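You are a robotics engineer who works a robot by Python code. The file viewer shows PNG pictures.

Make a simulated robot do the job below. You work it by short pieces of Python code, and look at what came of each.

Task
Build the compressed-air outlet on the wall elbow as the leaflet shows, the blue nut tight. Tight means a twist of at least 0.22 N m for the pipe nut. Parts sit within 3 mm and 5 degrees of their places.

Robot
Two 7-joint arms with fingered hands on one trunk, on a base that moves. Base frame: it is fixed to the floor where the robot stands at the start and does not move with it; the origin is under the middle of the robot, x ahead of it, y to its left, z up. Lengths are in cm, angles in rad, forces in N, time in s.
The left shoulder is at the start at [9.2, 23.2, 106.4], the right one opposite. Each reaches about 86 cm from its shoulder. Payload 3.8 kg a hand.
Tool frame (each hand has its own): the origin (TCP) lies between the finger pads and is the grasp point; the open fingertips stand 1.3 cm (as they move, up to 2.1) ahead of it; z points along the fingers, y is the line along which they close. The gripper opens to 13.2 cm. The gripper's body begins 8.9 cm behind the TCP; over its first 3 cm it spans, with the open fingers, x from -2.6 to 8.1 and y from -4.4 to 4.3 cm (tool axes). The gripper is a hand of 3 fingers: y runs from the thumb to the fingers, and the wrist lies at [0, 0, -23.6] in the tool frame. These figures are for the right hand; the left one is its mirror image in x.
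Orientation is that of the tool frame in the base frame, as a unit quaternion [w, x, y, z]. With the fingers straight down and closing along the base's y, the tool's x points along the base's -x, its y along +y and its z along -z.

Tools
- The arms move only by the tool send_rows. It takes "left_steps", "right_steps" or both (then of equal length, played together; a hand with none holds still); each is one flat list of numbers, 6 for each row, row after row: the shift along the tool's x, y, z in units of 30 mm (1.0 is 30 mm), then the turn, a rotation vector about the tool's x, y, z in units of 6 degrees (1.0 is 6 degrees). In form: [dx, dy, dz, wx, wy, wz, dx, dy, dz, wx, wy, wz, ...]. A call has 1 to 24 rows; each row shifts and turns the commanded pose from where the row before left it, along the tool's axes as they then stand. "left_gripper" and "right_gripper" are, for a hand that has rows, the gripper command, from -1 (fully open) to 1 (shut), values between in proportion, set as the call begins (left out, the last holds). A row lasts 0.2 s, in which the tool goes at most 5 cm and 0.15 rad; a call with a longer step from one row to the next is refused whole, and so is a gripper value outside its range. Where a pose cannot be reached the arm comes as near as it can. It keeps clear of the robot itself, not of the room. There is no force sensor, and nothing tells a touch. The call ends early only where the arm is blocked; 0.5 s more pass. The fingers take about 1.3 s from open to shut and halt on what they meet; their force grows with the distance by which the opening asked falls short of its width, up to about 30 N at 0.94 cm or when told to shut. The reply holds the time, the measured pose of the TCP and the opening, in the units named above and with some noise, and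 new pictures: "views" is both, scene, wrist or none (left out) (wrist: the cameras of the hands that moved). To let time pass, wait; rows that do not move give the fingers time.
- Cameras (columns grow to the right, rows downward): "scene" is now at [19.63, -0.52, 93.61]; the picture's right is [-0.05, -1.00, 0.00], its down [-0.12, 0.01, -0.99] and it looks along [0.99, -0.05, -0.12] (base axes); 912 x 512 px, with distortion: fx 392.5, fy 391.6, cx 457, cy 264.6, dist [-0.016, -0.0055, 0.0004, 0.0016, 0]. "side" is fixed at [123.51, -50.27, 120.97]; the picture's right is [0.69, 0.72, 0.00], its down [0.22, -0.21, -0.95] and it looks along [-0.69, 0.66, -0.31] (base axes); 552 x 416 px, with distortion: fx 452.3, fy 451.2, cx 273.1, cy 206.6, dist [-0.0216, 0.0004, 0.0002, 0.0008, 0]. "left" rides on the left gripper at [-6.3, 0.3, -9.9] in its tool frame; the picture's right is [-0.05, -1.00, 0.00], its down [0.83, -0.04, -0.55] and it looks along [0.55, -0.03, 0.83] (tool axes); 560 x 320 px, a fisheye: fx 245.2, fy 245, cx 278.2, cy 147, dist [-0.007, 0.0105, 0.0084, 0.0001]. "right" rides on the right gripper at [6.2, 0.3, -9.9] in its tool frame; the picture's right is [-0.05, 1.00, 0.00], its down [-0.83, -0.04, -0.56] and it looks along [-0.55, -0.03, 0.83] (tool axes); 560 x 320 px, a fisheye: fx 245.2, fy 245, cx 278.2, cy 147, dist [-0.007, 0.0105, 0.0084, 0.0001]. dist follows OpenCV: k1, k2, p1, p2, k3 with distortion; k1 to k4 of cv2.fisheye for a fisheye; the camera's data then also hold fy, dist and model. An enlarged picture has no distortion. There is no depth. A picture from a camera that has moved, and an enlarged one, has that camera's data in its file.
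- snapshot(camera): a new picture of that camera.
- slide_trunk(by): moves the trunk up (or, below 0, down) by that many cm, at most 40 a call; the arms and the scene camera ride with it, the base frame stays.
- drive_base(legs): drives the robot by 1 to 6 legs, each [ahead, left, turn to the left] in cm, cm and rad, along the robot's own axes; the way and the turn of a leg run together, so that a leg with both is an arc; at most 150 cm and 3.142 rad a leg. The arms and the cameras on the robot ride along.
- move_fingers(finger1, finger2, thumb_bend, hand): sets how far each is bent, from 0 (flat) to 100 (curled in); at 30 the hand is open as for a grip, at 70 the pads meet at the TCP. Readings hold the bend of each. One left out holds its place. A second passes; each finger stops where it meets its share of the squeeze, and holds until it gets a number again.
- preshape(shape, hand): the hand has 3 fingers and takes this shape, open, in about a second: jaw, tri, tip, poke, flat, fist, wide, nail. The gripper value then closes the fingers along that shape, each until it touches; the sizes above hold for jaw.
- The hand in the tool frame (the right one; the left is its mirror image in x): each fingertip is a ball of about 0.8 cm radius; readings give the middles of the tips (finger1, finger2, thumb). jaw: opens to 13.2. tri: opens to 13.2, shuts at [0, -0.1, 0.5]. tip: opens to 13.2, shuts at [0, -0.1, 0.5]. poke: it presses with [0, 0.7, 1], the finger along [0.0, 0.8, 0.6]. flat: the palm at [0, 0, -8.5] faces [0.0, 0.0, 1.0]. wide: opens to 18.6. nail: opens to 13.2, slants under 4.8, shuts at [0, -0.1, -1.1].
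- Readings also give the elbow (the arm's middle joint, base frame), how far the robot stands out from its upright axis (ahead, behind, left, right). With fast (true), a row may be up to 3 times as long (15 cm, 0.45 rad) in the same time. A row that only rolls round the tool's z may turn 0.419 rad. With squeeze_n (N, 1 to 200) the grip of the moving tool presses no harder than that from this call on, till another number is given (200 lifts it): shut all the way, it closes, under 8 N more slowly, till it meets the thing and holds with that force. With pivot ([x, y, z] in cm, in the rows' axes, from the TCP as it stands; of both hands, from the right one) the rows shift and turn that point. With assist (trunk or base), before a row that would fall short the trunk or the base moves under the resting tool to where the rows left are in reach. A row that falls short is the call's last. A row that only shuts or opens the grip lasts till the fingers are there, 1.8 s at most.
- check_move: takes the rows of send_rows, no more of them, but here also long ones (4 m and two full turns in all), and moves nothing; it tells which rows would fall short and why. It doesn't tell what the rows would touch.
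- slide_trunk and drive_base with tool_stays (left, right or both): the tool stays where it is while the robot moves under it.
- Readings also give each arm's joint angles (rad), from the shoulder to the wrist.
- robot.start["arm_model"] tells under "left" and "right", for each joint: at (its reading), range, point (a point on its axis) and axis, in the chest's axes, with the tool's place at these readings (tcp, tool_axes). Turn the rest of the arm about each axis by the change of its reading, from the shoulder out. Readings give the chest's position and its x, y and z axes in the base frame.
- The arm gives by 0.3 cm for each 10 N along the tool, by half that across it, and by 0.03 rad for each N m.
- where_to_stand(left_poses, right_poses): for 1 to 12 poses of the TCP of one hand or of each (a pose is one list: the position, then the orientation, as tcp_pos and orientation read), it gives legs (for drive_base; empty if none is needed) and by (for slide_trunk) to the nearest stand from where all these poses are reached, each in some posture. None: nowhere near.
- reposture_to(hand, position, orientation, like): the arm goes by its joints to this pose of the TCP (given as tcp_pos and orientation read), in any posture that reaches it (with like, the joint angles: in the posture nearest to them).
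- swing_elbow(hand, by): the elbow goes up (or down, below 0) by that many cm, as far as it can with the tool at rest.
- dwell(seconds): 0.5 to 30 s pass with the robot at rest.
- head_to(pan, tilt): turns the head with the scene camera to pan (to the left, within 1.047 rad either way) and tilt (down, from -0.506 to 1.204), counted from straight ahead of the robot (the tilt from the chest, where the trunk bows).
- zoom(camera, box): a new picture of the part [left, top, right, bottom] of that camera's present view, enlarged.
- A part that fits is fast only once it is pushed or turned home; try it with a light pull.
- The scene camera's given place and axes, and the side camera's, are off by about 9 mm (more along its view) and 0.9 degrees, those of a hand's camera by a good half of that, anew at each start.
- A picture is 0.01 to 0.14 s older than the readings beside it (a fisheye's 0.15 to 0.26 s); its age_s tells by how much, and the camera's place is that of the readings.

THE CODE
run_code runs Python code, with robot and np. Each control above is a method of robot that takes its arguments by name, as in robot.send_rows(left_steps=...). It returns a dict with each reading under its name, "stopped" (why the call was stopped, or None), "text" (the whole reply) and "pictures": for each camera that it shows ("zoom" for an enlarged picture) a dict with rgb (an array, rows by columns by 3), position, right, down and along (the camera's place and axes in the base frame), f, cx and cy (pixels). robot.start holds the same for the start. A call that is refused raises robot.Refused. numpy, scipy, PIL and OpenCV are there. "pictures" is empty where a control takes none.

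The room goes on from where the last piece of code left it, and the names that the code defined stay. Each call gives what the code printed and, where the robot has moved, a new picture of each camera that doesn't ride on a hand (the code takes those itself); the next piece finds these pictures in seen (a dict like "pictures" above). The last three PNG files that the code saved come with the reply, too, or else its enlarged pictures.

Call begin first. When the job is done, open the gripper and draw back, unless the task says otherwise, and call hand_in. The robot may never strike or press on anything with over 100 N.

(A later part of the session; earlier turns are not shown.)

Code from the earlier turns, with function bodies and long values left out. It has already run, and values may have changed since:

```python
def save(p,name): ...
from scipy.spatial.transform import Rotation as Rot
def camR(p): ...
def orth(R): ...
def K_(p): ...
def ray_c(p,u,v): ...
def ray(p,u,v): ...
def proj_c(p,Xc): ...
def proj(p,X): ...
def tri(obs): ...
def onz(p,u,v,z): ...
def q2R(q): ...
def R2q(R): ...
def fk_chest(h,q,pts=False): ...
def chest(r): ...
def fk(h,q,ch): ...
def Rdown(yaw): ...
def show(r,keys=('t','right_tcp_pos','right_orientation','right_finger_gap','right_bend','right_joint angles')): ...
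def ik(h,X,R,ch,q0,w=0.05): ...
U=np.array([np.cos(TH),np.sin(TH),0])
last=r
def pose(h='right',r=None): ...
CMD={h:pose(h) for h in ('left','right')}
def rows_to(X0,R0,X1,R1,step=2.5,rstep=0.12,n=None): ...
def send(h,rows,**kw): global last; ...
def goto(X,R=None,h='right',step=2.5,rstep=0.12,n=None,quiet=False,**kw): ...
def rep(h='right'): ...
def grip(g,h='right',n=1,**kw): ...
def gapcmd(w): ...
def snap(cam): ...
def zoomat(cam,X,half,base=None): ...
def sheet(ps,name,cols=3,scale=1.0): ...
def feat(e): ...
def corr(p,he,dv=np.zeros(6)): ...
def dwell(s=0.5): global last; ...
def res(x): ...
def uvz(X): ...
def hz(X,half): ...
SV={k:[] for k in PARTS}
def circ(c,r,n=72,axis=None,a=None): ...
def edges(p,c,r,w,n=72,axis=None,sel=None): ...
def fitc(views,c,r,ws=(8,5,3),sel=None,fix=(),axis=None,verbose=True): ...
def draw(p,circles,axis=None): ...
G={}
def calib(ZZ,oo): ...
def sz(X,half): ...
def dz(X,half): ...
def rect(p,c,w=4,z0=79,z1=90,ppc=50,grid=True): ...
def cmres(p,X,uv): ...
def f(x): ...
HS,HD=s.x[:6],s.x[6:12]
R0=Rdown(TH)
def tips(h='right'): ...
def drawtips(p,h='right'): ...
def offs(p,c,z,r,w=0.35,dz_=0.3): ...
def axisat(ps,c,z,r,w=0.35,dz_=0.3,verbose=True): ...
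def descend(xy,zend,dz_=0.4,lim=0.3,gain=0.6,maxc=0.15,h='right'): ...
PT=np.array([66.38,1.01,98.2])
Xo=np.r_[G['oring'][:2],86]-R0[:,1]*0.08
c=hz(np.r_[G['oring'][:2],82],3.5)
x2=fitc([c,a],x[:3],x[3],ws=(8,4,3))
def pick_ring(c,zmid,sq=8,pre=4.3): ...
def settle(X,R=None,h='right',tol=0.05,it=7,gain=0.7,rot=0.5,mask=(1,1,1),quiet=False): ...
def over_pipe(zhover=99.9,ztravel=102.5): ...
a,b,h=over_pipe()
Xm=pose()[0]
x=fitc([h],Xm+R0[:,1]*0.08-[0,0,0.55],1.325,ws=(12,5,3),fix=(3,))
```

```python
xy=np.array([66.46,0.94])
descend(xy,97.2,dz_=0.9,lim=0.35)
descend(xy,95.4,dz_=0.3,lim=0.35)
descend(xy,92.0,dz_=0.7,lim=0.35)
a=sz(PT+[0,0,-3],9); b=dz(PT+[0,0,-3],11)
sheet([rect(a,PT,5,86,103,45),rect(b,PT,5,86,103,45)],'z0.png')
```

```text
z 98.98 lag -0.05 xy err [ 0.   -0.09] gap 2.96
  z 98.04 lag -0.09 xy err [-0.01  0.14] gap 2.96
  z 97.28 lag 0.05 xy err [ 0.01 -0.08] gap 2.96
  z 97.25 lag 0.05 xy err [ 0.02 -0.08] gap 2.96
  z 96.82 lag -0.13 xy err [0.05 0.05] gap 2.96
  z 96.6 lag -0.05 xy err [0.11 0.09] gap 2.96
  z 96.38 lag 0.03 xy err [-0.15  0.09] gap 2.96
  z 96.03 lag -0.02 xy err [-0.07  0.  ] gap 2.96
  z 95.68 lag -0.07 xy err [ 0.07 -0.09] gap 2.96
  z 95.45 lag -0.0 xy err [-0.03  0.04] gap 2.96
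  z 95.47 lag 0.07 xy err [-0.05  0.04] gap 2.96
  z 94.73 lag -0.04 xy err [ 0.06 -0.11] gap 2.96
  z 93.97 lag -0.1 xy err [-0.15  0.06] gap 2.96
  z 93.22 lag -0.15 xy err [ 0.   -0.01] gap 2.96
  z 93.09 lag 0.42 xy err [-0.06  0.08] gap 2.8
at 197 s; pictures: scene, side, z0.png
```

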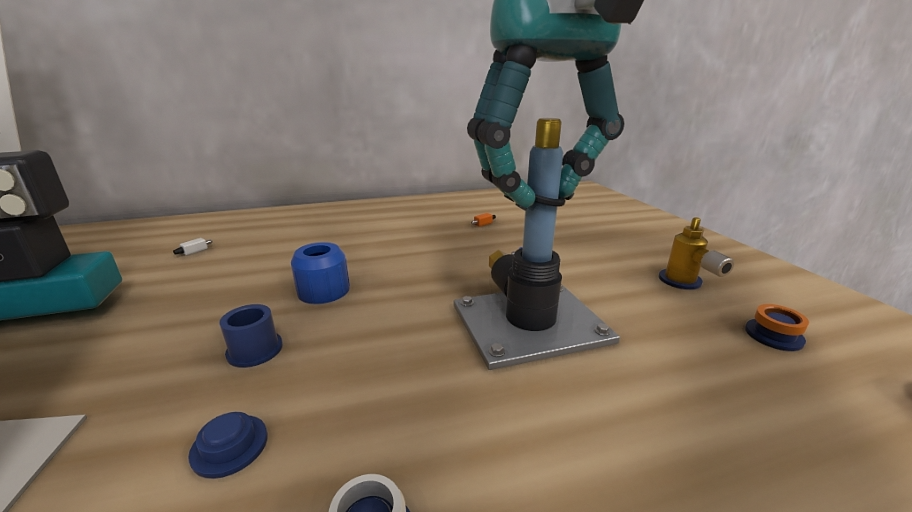

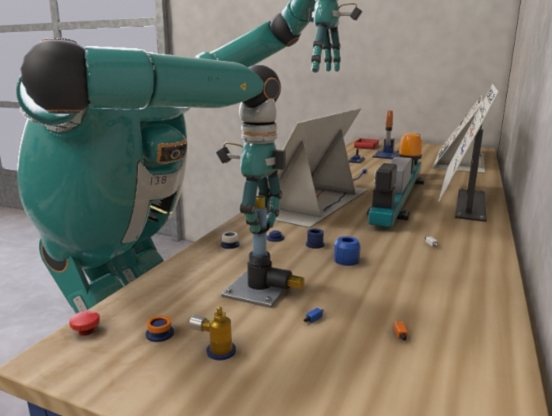

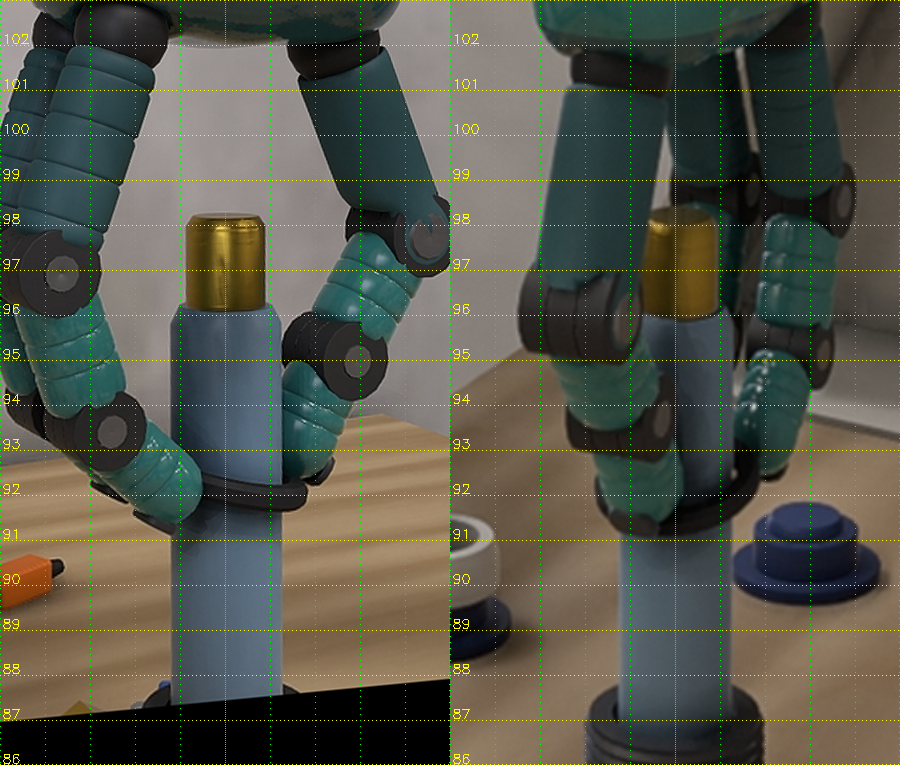

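```python
print(last['right_fingertips'],last['right_bend'])
h0=hz(pose()[0],4)
goto(CMD['right'][0]+[0,0,0.5],n=1); print(last['right_fingertips'],last['right_bend'])
h=hz(pose()[0],4); a=sz(np.r_[PT[:2],92.5],4)
sheet([h0,h,rect(a,PT,3.5,89,96,80)],'z0.png')
```

```text
[[1.23, 2.0, 0.51], [-1.27, 1.91, 0.38], [0.03, -2.0, 0.17]] [63.0, 63.0, 61.0]
t 197.3 pos [66.69  1.06 93.13] err [0.006 0.282 0.012] rot err deg [0.   0.   0.17] gap 2.71 q [ 1.81  1.19 -1.35  1.89  1.7  -1.48 -0.48]
[[1.23, 2.0, 0.51], [-1.19, 1.94, 0.51], [0.02, -2.08, 0.32]] [63.0, 63.0, 61.0]
at 197 s; pictures: scene, side, z0.png
```

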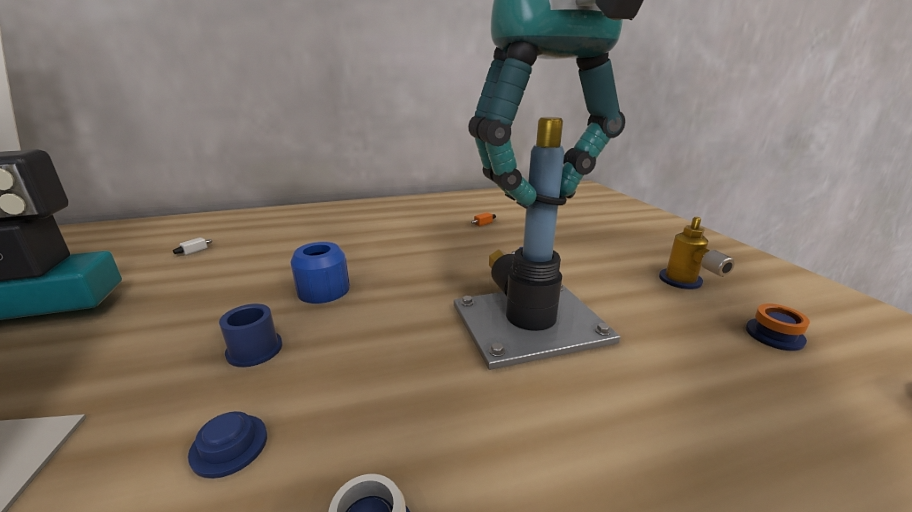

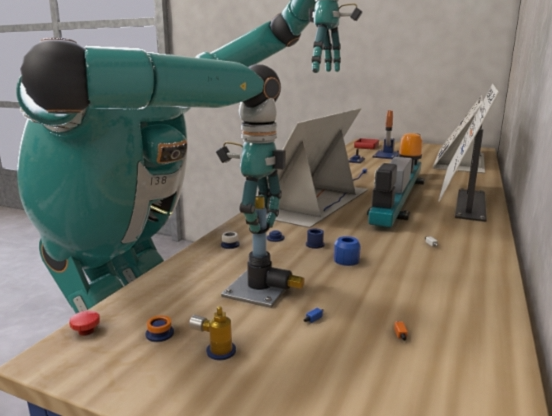

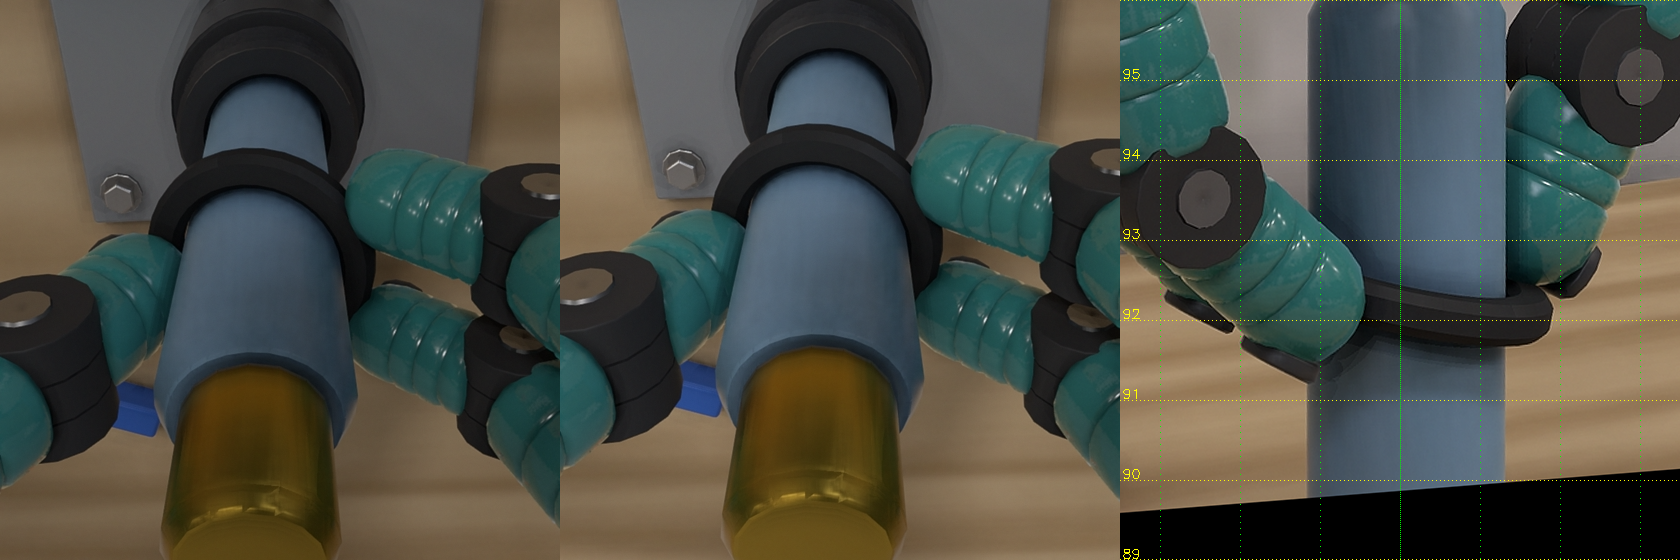

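```python
grip(gapcmd(5.0),n=4); rep()
a=sz(np.r_[PT[:2],91],8); b=dz(np.r_[PT[:2],91],8); h=hz(np.r_[PT[:2],89],4)
sheet([rect(a,PT,3.5,84,99,50),rect(b,PT,3.5,84,99,50),h],'z0.png')
```

```text
gap 4.91 tips [[1.25, 3.41, 0.46], [-1.19, 3.29, 0.51], [-0.06, -3.44, 0.31]] bend [55.0, 55.0, 55.0]
t 199.2 pos [66.64  0.96 93.03] err [-0.044  0.182 -0.088] rot err deg [-0.16  0.2   0.05] gap 4.91 q [ 1.81  1.19 -1.35  1.89  1.7  -1.48 -0.48]
at 199 s; pictures: scene, side, z0.png
```

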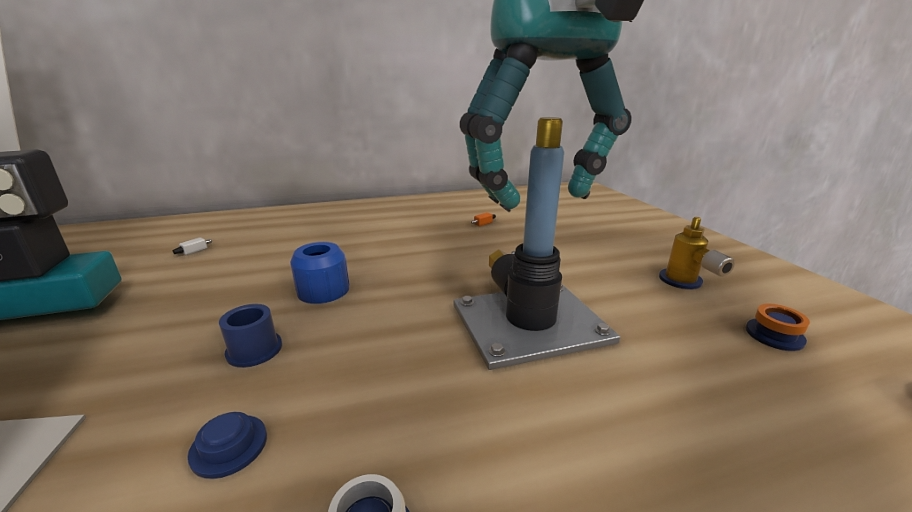

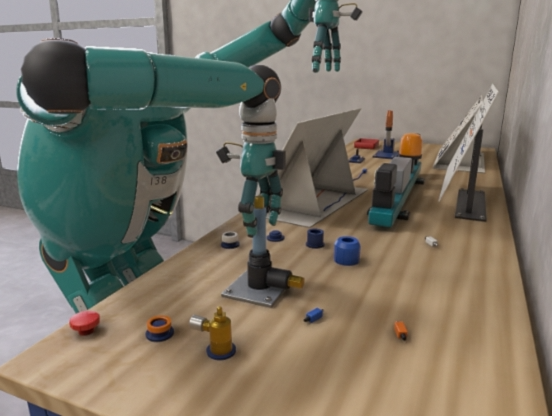

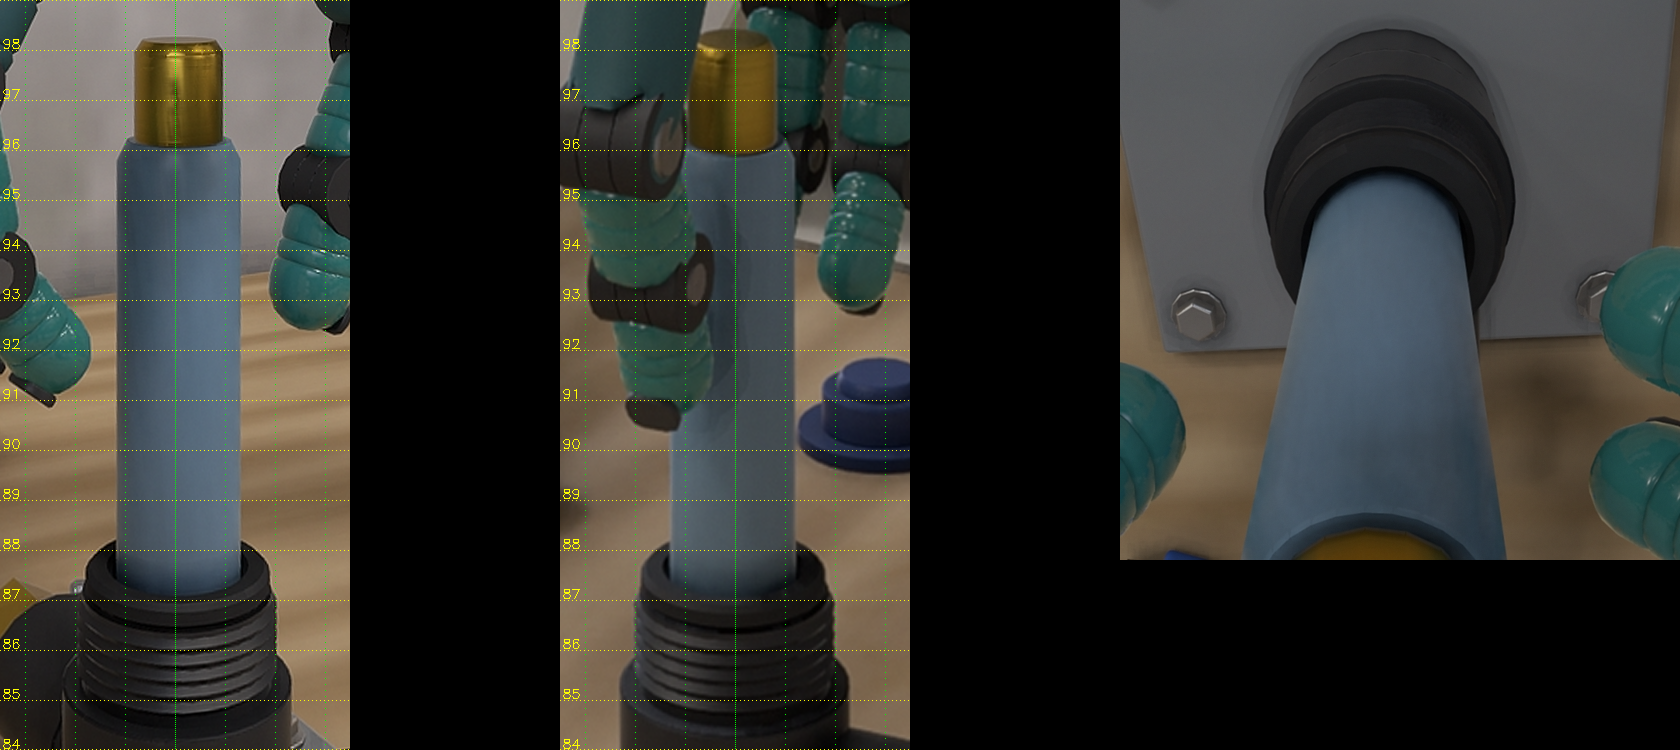

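```python
goto(np.r_[CMD['right'][0][:2],102.5],R0,step=1.5,quiet=True)
def hover(k,z=87,r=1.33,ztravel=102.5):
    X=np.r_[G[k][:2],z]-R0[:,1]*0.08
    goto(np.r_[X[:2],ztravel],R0,quiet=True); goto(X,step=2,quiet=True); settle(X,R0)
    c=hz(G[k][:3],3.5); x=fitc([c],G[k][:3],r,ws=(10,4,3),fix=(2,)); return c,x
c,x=hover('orange')
x=fitc([c]+SV['orange'],x[:3],x[3],ws=(6,4,3)); print(G['orange'])
pick_ring(x[:2],81.9,sq=10)
```

```text
settled 5 [ 66.95 -20.69  86.95] err [-0.021 -0.001 -0.05 ] rot [-0.27  0.18  0.05] cmd-meas [ 0.095 -0.068  0.183]
  c [ 67.074 -20.606  82.369] dia 2.665 n 72 med 0.23
  c [ 67.032 -20.621  82.479] dia 2.647 n 158 med 0.41
[ 66.939 -20.616  82.369   1.334]
settled 6 [ 67.09 -20.64  82.29] err [ 0.026  0.054 -0.09 ] rot [-0.27  0.18  0.17] cmd-meas [ 0.059 -0.165  0.168]
gap 4.26 tips [[1.16, 2.89, 0.5], [-1.18, 2.95, 0.52], [0.01, -3.1, 0.35]] bend [57.0, 57.0, 57.0]
gap 2.99 tips [[1.2, 2.38, 0.47], [-1.19, 2.24, 0.47], [0.04, -2.41, 0.35]] bend [60.0, 61.0, 61.0]
t 215.6 pos [ 67.08 -20.64  82.29] err [-0.069  0.165 -0.168] rot err deg [-0.27  0.18  0.17] gap 2.99 q [ 1.44  1.7  -1.47  2.06  1.57 -1.12 -0.87]
t 218.0 pos [ 67.15 -20.68  86.07] err [ 0.001  0.125 -0.088] rot err deg [-0.27  0.18  0.17] gap 2.99 q [ 1.49  1.76 -1.42  2.09  1.64 -1.2  -0.9 ]
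at 218 s; pictures: scene, side, z0.png
```

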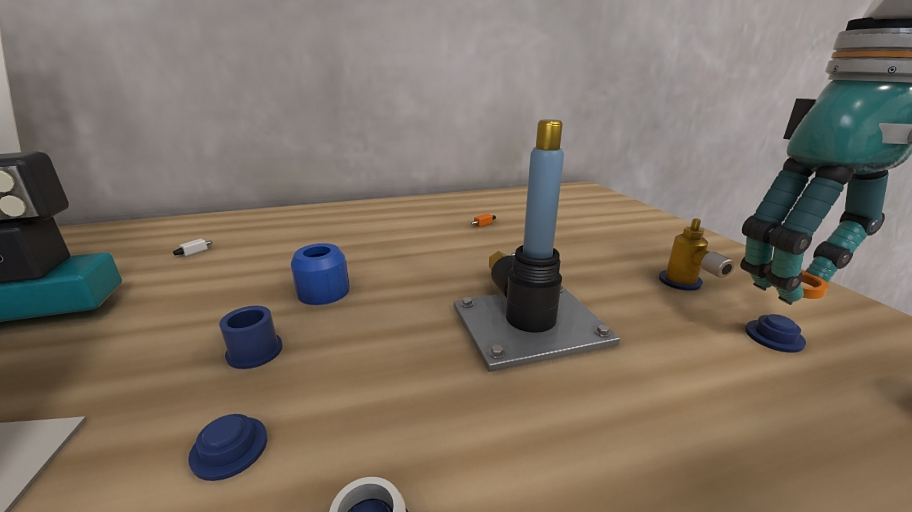

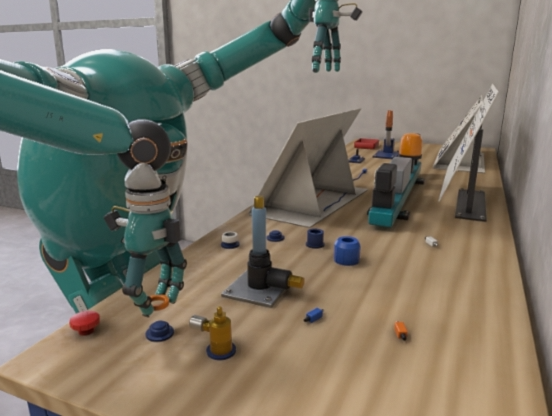

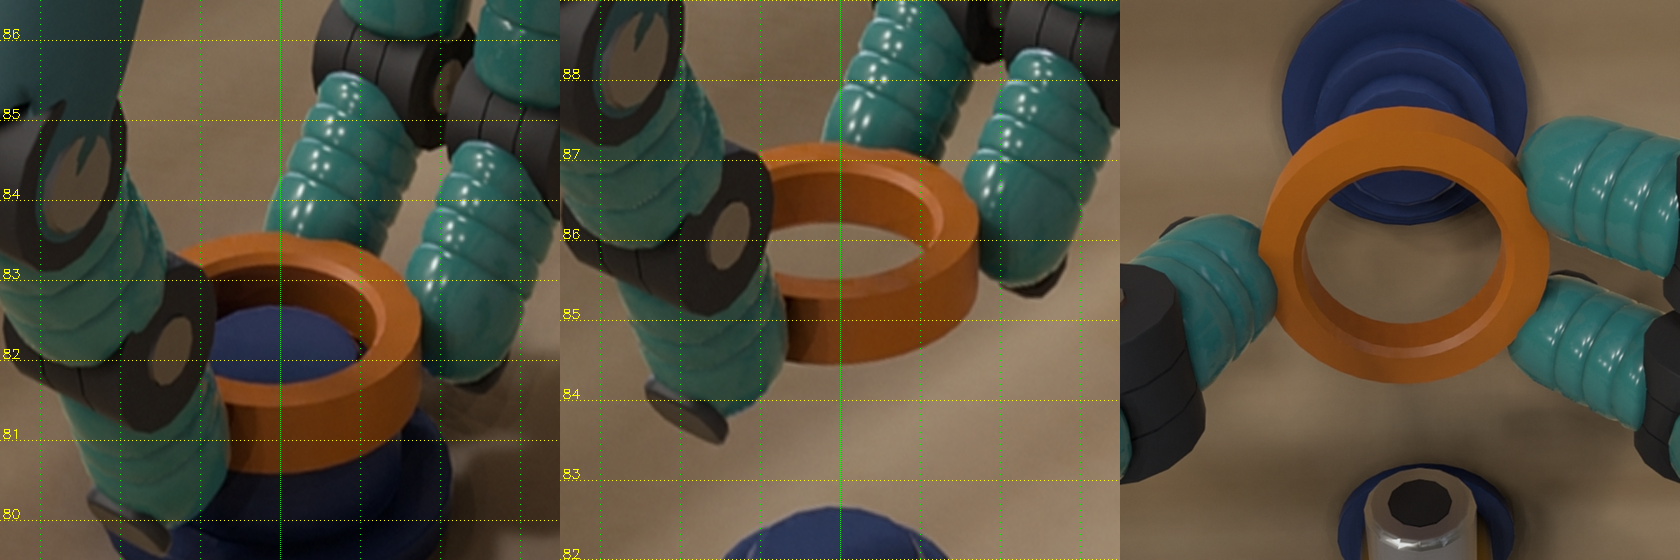

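```python
a,b,h=over_pipe()
Xm=pose()[0]
x=fitc([h],Xm+R0[:,1]*0.08-[0,0,0.05],1.475,ws=(12,5,3),fix=(3,)); print('ring - tcp',R0.T@(x[:3]-Xm),'ring - pipe',x[:2]-PT[:2])
pp=axisat([a,b],PT,97.2,0.9,w=0.3)
sheet([rect(a,PT,3.5,95,102,80),rect(b,PT,3.5,95,102,80),draw(h,[x])],'z0.png')
```

```text
settled 6 [66.44  0.86 99.89] err [ 0.028 -0.077 -0.01 ] rot [-0.14  0.09  0.17] cmd-meas [ 0.024 -0.115 -0.032]
  c [66.333  0.954 99.754] dia 2.95 n 57 med 0.35
ring - tcp [0.06  0.129 0.136] ring - pipe [-0.047 -0.056]
z 97.2 off [ 0.069 -0.054] width [1.76  1.792] -> dxy [-0.002 -0.07 ]
at 227 s; pictures: scene, side, z0.png
```

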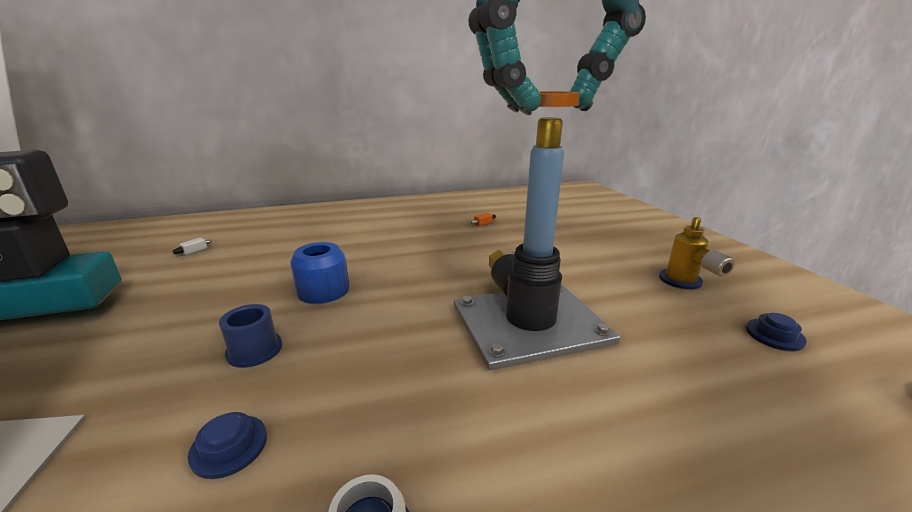

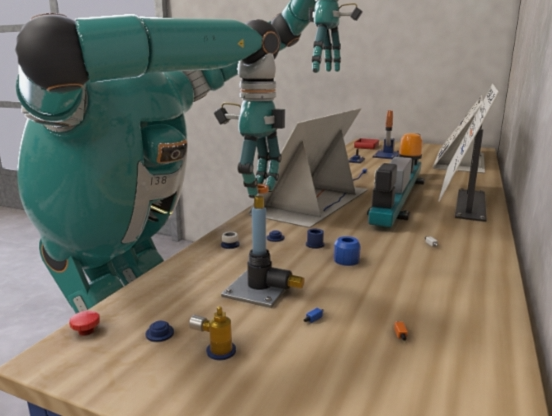

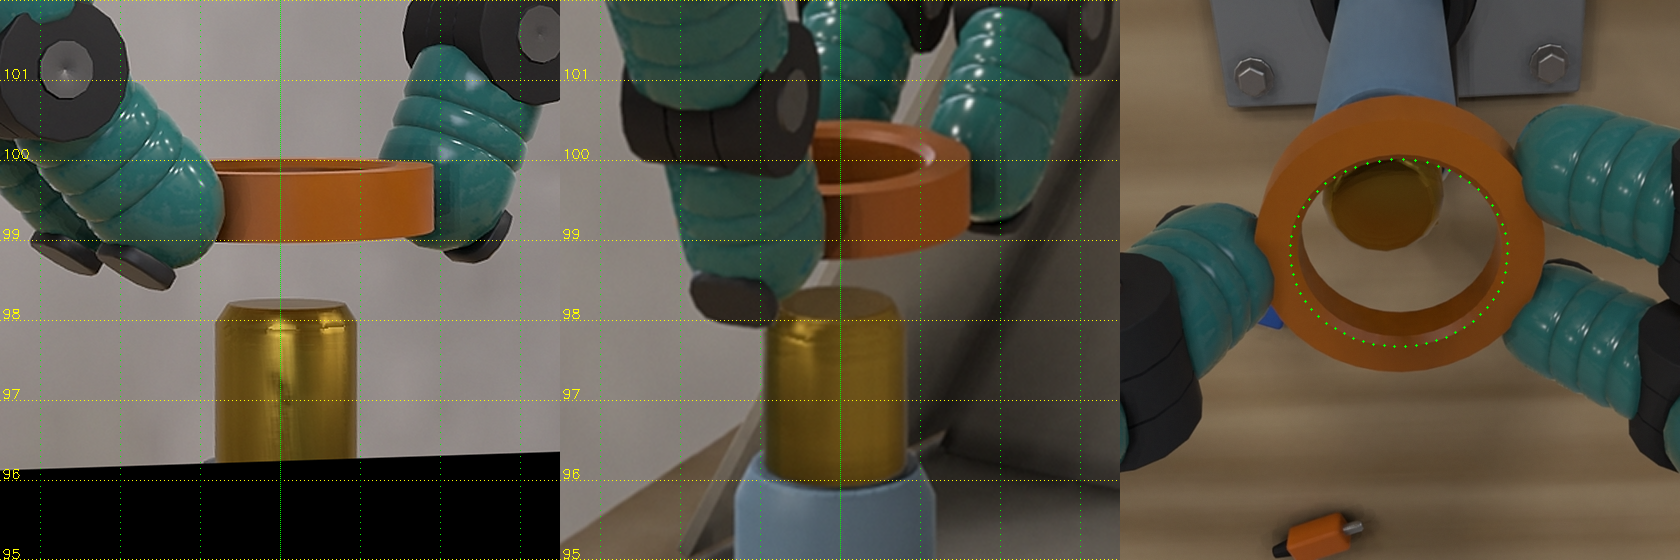

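```python
xy=np.array([66.61,0.90])
descend(xy,97.4,dz_=0.65,lim=0.35)
ok=descend(xy,95.4,dz_=0.35,lim=0.3)
if ok: ok=descend(xy,92.0,dz_=0.7,lim=0.25)
a0=sz(np.r_[PT[:2],92],8)
if pose()[0][2]<95.8:
    grip(gapcmd(5.0),n=4)
a=sz(np.r_[PT[:2],91],8); b=dz(np.r_[PT[:2],91],8)
sheet([rect(a0,PT,3.5,84,99,50),rect(a,PT,3.5,84,99,50),rect(b,PT,3.5,84,99,50)],'z0.png')
```

```text
z 99.16 lag -0.08 xy err [-0.18  0.01] gap 3.01
  z 98.59 lag 0.0 xy err [-0.05  0.01] gap 3.01
  z 97.85 lag -0.09 xy err [-0.06 -0.18] gap 3.01
  z 97.34 lag -0.06 xy err [0.06 0.19] gap 3.01
  z 96.98 lag -0.01 xy err [-0.11 -0.03] gap 3.01
  z 96.59 lag -0.05 xy err [0.13 0.  ] gap 3.01
  z 96.12 lag -0.17 xy err [-0.11  0.03] gap 3.01
  z 95.83 lag -0.11 xy err [-0.05  0.11] gap 3.01
  z 95.66 lag 0.07 xy err [ 0.05 -0.07] gap 3.01
  z 95.41 lag 0.01 xy err [0.   0.08] gap 3.01
  z 94.55 lag -0.16 xy err [0.05 0.  ] gap 3.01
  z 94.1 lag 0.09 xy err [-0.07 -0.06] gap 3.01
  z 93.41 lag 0.1 xy err [ 0.03 -0.1 ] gap 3.01
  z 92.61 lag 0.0 xy err [-0.09  0.08] gap 3.01
  z 91.99 lag -0.01 xy err [0.02 0.07] gap 3.01
gap 4.9 tips [[1.16, 3.31, 0.53], [-1.22, 3.27, 0.55], [-0.01, -3.29, 0.46]] bend [55.0, 55.0, 55.0]
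at 238 s; pictures: scene, side, z0.png
```

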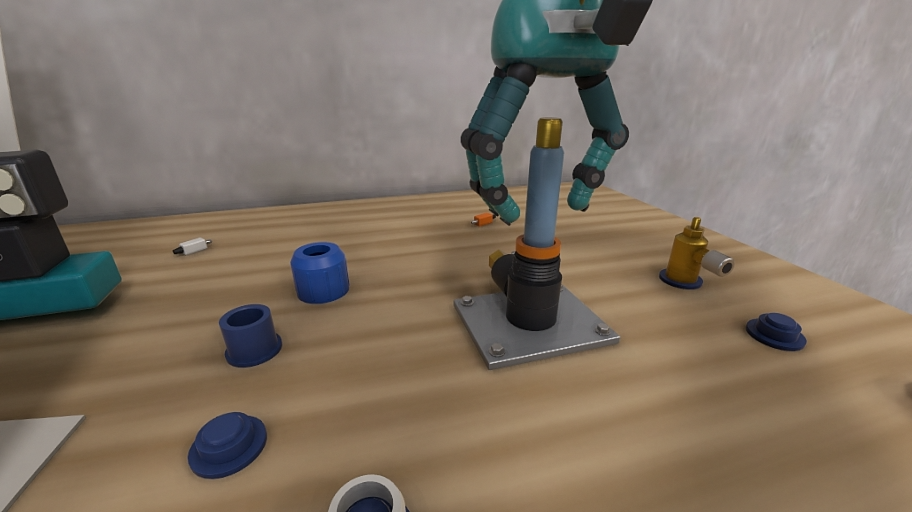

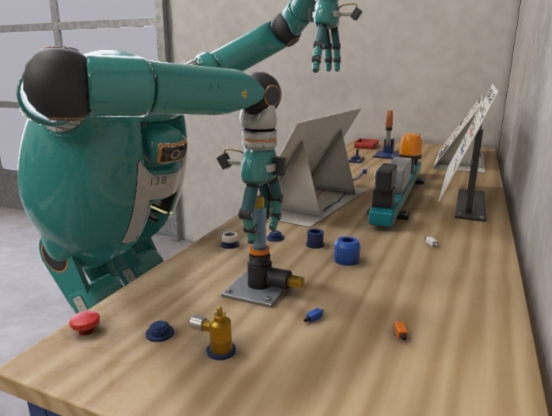

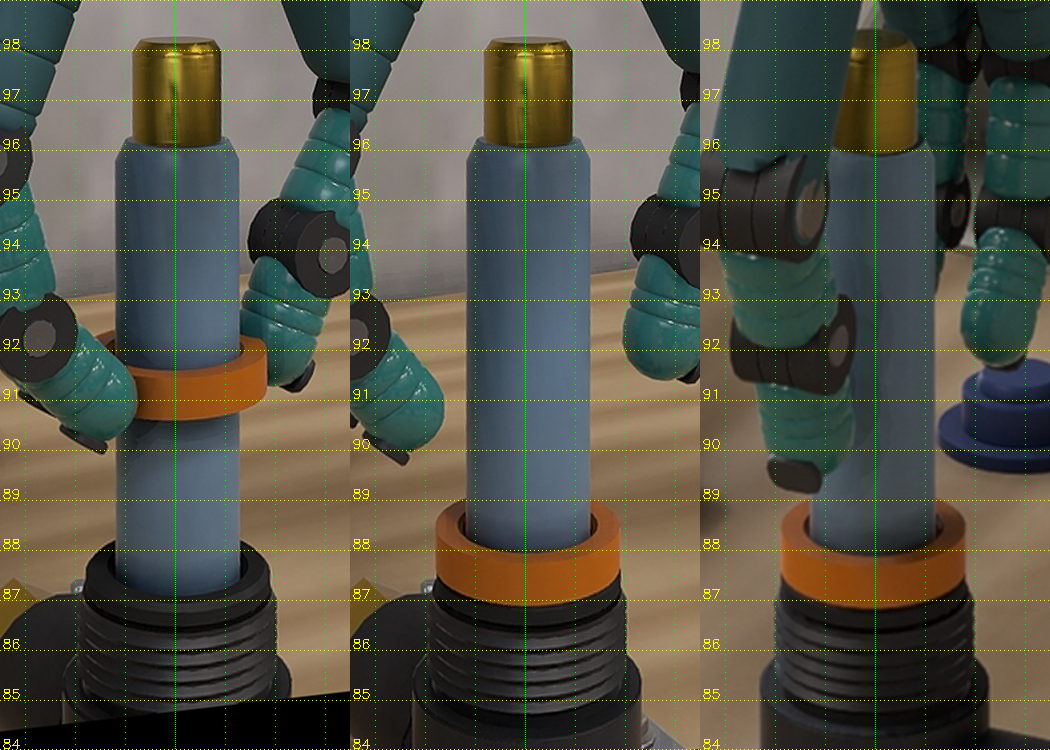

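```python
goto(np.r_[CMD['right'][0][:2],102.5],R0,step=1.5,quiet=True)
c,x=hover('white')
x=fitc([c]+SV['white'],x[:3],x[3],ws=(6,4,3)); print(G['white'])
pick_ring(x[:2],81.95,sq=10)
```

```text
settled 6 [46.28  9.58 87.13] err [-0.039 -0.097  0.13 ] rot [-0.02  0.11  0.17] cmd-meas [ 0.238  0.033 -0.144]
  c [46.448  9.843 82.745] dia 2.625 n 50 med 0.74
  c [46.462  9.86  82.835] dia 2.707 n 104 med 0.25
[46.287  9.75  82.745  1.327]
settled 3 [46.48  9.78 82.46] err [-0.014 -0.006  0.03 ] rot [-0.16  0.2   0.17] cmd-meas [ 0.294 -0.024  0.015]
gap 4.4 tips [[1.19, 2.92, 0.48], [-1.21, 2.86, 0.53], [0.02, -3.1, 0.37]] bend [57.0, 57.0, 57.0]
gap 3.03 tips [[1.17, 2.43, 0.52], [-1.19, 2.3, 0.46], [-0.02, -2.27, 0.45]] bend [60.0, 61.0, 61.0]
t 252.3 pos [46.51  9.76 82.46] err [-0.264  0.004 -0.015] rot err deg [-0.05  0.22  0.17] gap 3.03 q [ 1.81  0.72 -1.56  2.17  1.42 -1.32  0.29]
t 254.6 pos [46.5   9.8  86.24] err [-0.274  0.044  0.065] rot err deg [-0.02  0.11  0.05] gap 3.03 q [ 1.87  0.75 -1.5   2.2   1.52 -1.36  0.28]
at 255 s; pictures: scene, side, z0.png
```

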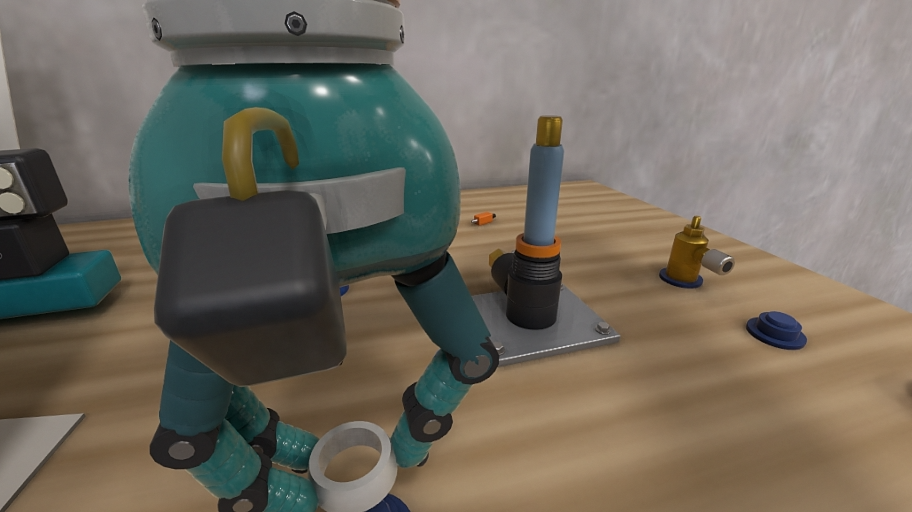

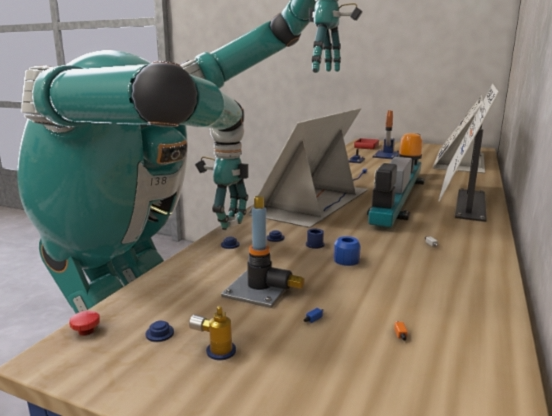

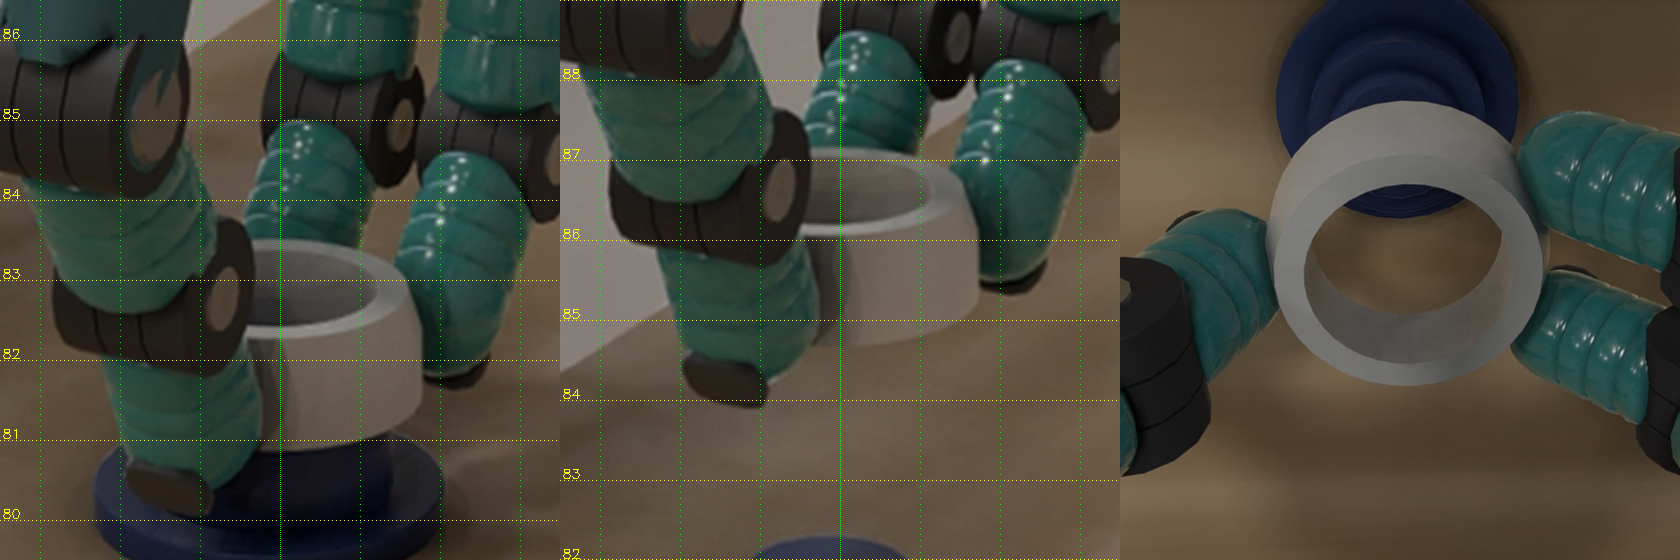

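```python
goto(np.r_[CMD['right'][0][:2]+U[:2]*4,92],R0,quiet=True)
a,b,h=over_pipe(zhover=100.0)
Xm=pose()[0]
x=fitc([h],Xm+R0[:,1]*0.15+[0,0,0.35],1.33,ws=(12,5,3),fix=(2,)); print('ring - tcp',R0.T@(x[:3]-Xm),'ring - pipe',x[:2]-PT[:2])
pp=axisat([a,b],PT,97.2,0.9,w=0.3)
sheet([rect(a,PT,3.5,95,102,80),rect(b,PT,3.5,95,102,80),draw(h,[x])],'z0.png')
```

```text
settled 6 [66.43  0.97 99.91] err [ 0.018  0.033 -0.09 ] rot [-0.02  0.11  0.17] cmd-meas [ 0.069 -0.19   0.188]
  c [ 66.335   1.135 100.26 ] dia 2.757 n 72 med 0.24
ring - tcp [ 0.021  0.189 -0.35 ] ring - pipe [-0.045  0.125]
z 97.2 off [ 0.055 -0.053] width [1.762 1.791] -> dxy [-0.019 -0.054]
at 265 s; pictures: scene, side, z0.png
```

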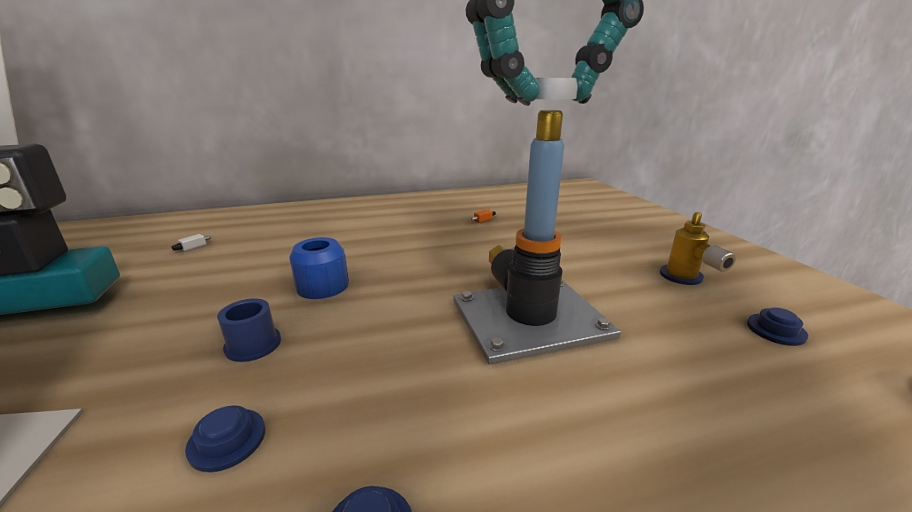

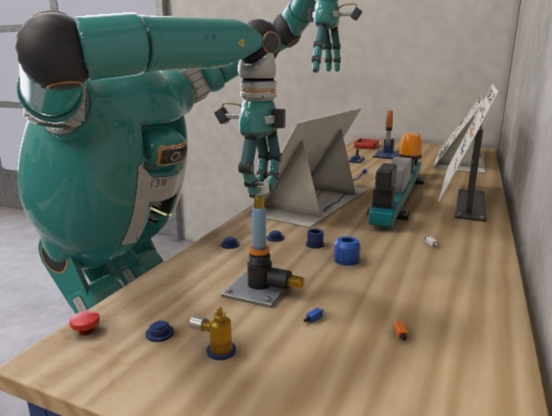

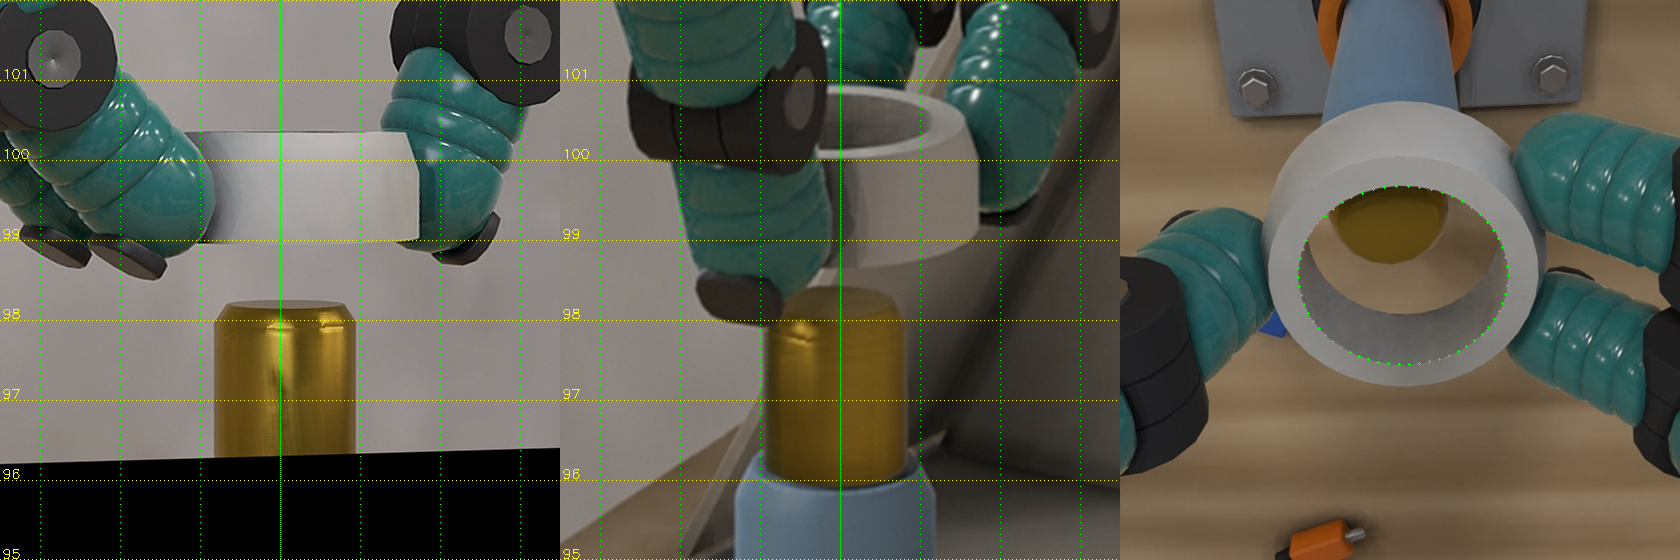

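```python
xy=np.array([66.58,0.84])
descend(xy,97.5,dz_=0.62,lim=0.35)
ok=descend(xy,95.4,dz_=0.35,lim=0.3)
if ok: ok=descend(xy,91.0,dz_=0.7,lim=0.25)
a0=sz(np.r_[PT[:2],92],8)
if pose()[0][2]<95.5:
    grip(gapcmd(5.0),n=4)
    goto(np.r_[CMD['right'][0][:2],102.5],R0,step=1.5,quiet=True)
a=sz(np.r_[PT[:2],91],8); b=dz(np.r_[PT[:2],91],8)
sheet([rect(a0,PT,3.5,84,99,50),rect(a,PT,3.5,84,99,50),rect(b,PT,3.5,84,99,50)],'z0.png')
```

```text
z 99.42 lag 0.13 xy err [-0.15  0.1 ] gap 2.89
  z 98.75 lag 0.08 xy err [ 0.02 -0.05] gap 2.89
  z 98.12 lag 0.07 xy err [0.01 0.  ] gap 2.89
  z 97.54 lag 0.04 xy err [-0.05  0.05] gap 2.89
  z 97.25 lag 0.06 xy err [-0.09  0.01] gap 2.89
  z 96.88 lag 0.04 xy err [-0.08  0.03] gap 2.89
  z 96.48 lag -0.01 xy err [ 0.05 -0.01] gap 2.89
  z 96.25 lag 0.11 xy err [-0.01 -0.1 ] gap 3.02
  z 95.97 lag 0.18 xy err [ 0.05 -0.12] gap 3.09
  z 95.51 lag 0.07 xy err [-0.05 -0.06] gap 3.09
  z 95.38 lag -0.02 xy err [0.05 0.05] gap 3.09
  z 94.86 lag 0.18 xy err [-0.1   0.04] gap 3.09
  z 94.02 lag 0.04 xy err [0.14 0.17] gap 3.09
  z 93.32 lag 0.04 xy err [-0.06 -0.07] gap 3.09
  z 92.74 lag 0.16 xy err [0.08 0.05] gap 3.09
  z 92.0 lag 0.12 xy err [0.11 0.  ] gap 3.09
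  z 91.27 lag 0.09 xy err [-0.1  -0.09] gap 3.09
  z 91.14 lag 0.14 xy err [0.02 0.1 ] gap 3.09
gap 5.04 tips [[1.19, 3.29, 0.54], [-1.24, 3.21, 0.5], [-0.04, -3.26, 0.39]] bend [55.0, 55.0, 55.0]
at 279 s; pictures: scene, side, z0.png
```

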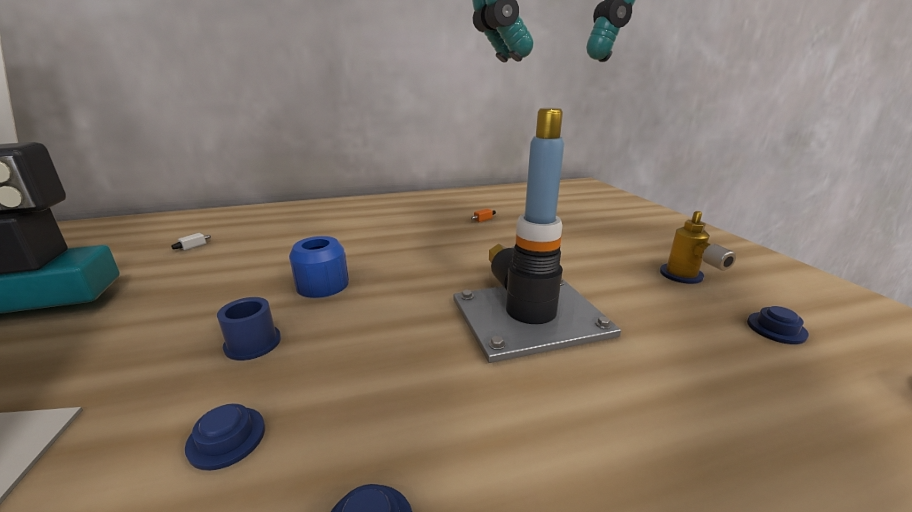

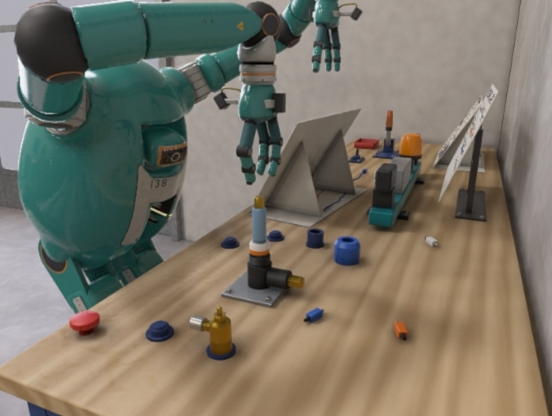

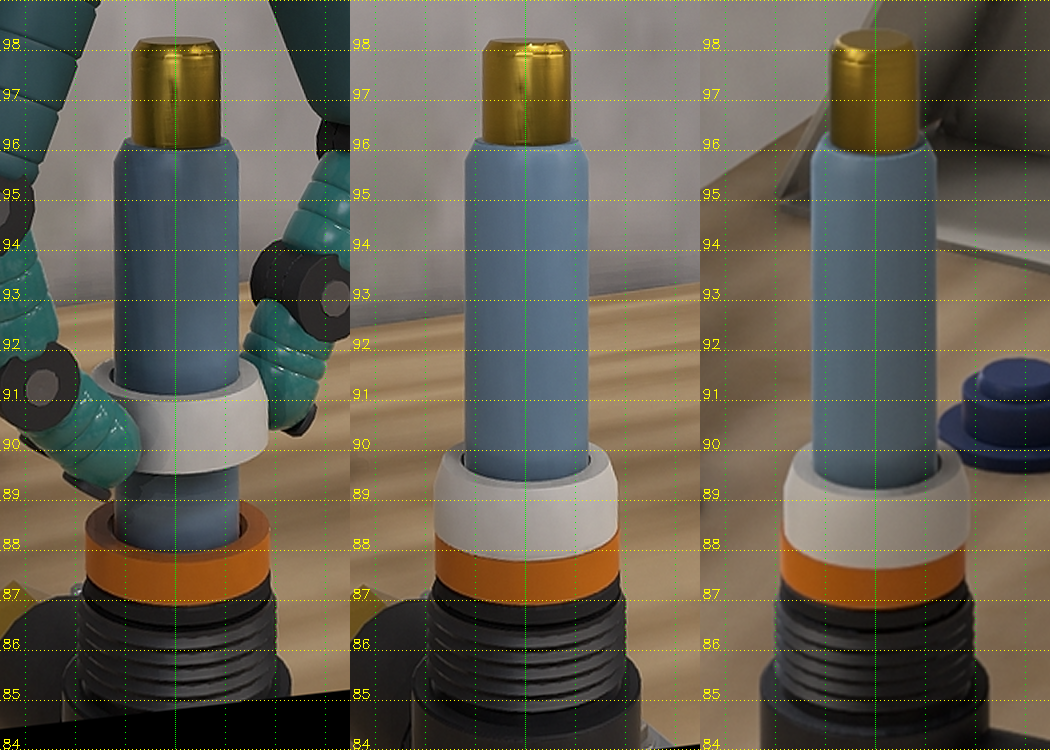

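```python
sc=corr(snap('scene'),HS); sd=corr(snap('side'),HD)
print('lamp base corner',uvz(onz(sc,108,295,81)),uvz(onz(sd,392,226,81)),'nut',uvz(G['nut'][:3]))
grip(gapcmd(7.6),n=2)
c,x=hover('nut',z=90,r=1.36)
x=fitc([c]+SV['nut'],x[:3],x[3],ws=(6,4,3)); print(G['nut'])
a=sz(np.r_[G['nut'][:2],85],7); b=dz(np.r_[G['nut'][:2],85],8)
nc=axisat([a,b],G['nut'],82,2.74,w=0.25)
sheet([rect(a,G['nut'],5,78.5,92,42),rect(b,G['nut'],5,78.5,92,42),draw(c,[x])],'z0.png')
```

```text
lamp base corner [75.995 13.163 81.   ] [79.336 15.742 81.   ] nut [73.331 -7.366 84.95 ]
gap 7.41 tips [[1.28, 4.48, 0.61], [-1.23, 4.64, 0.47], [-0.03, -4.71, 0.37]] bend [48.0, 47.0, 48.0]
settled 1 [70.17 22.55 90.04] err [-0.009  0.016  0.04 ] rot [-0.05  0.22  0.05] cmd-meas [ 0.212 -0.18   0.009]
Traceback (most recent call last):
  File "code43", line 5, in <module>
    c,x=hover('nut',z=90,r=1.36)
        ~~~~~^^^^^^^^^^^^^^^^^^^
  File "code37", line 6, in hover
    c=hz(G[k][:3],3.5); x=fitc([c],G[k][:3],r,ws=(10,4,3),fix=(2,)); return c,x
                          ~~~~^^^^^^^^^^^^^^^^^^^^^^^^^^^^^^^^^^^^^
  File "code20", line 35, in fitc
    s=least_squares(f,x[free],loss='cauchy',f_scale=0.8); x[free]=s.x
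  File "code20", line 34, in f
    return np.concatenate(o)
           ~~~~~~~~~~~~~~^^^
ValueError: need at least one array to concatenate
at 285 s; pictures: scene, side, 532_zoom.png
```

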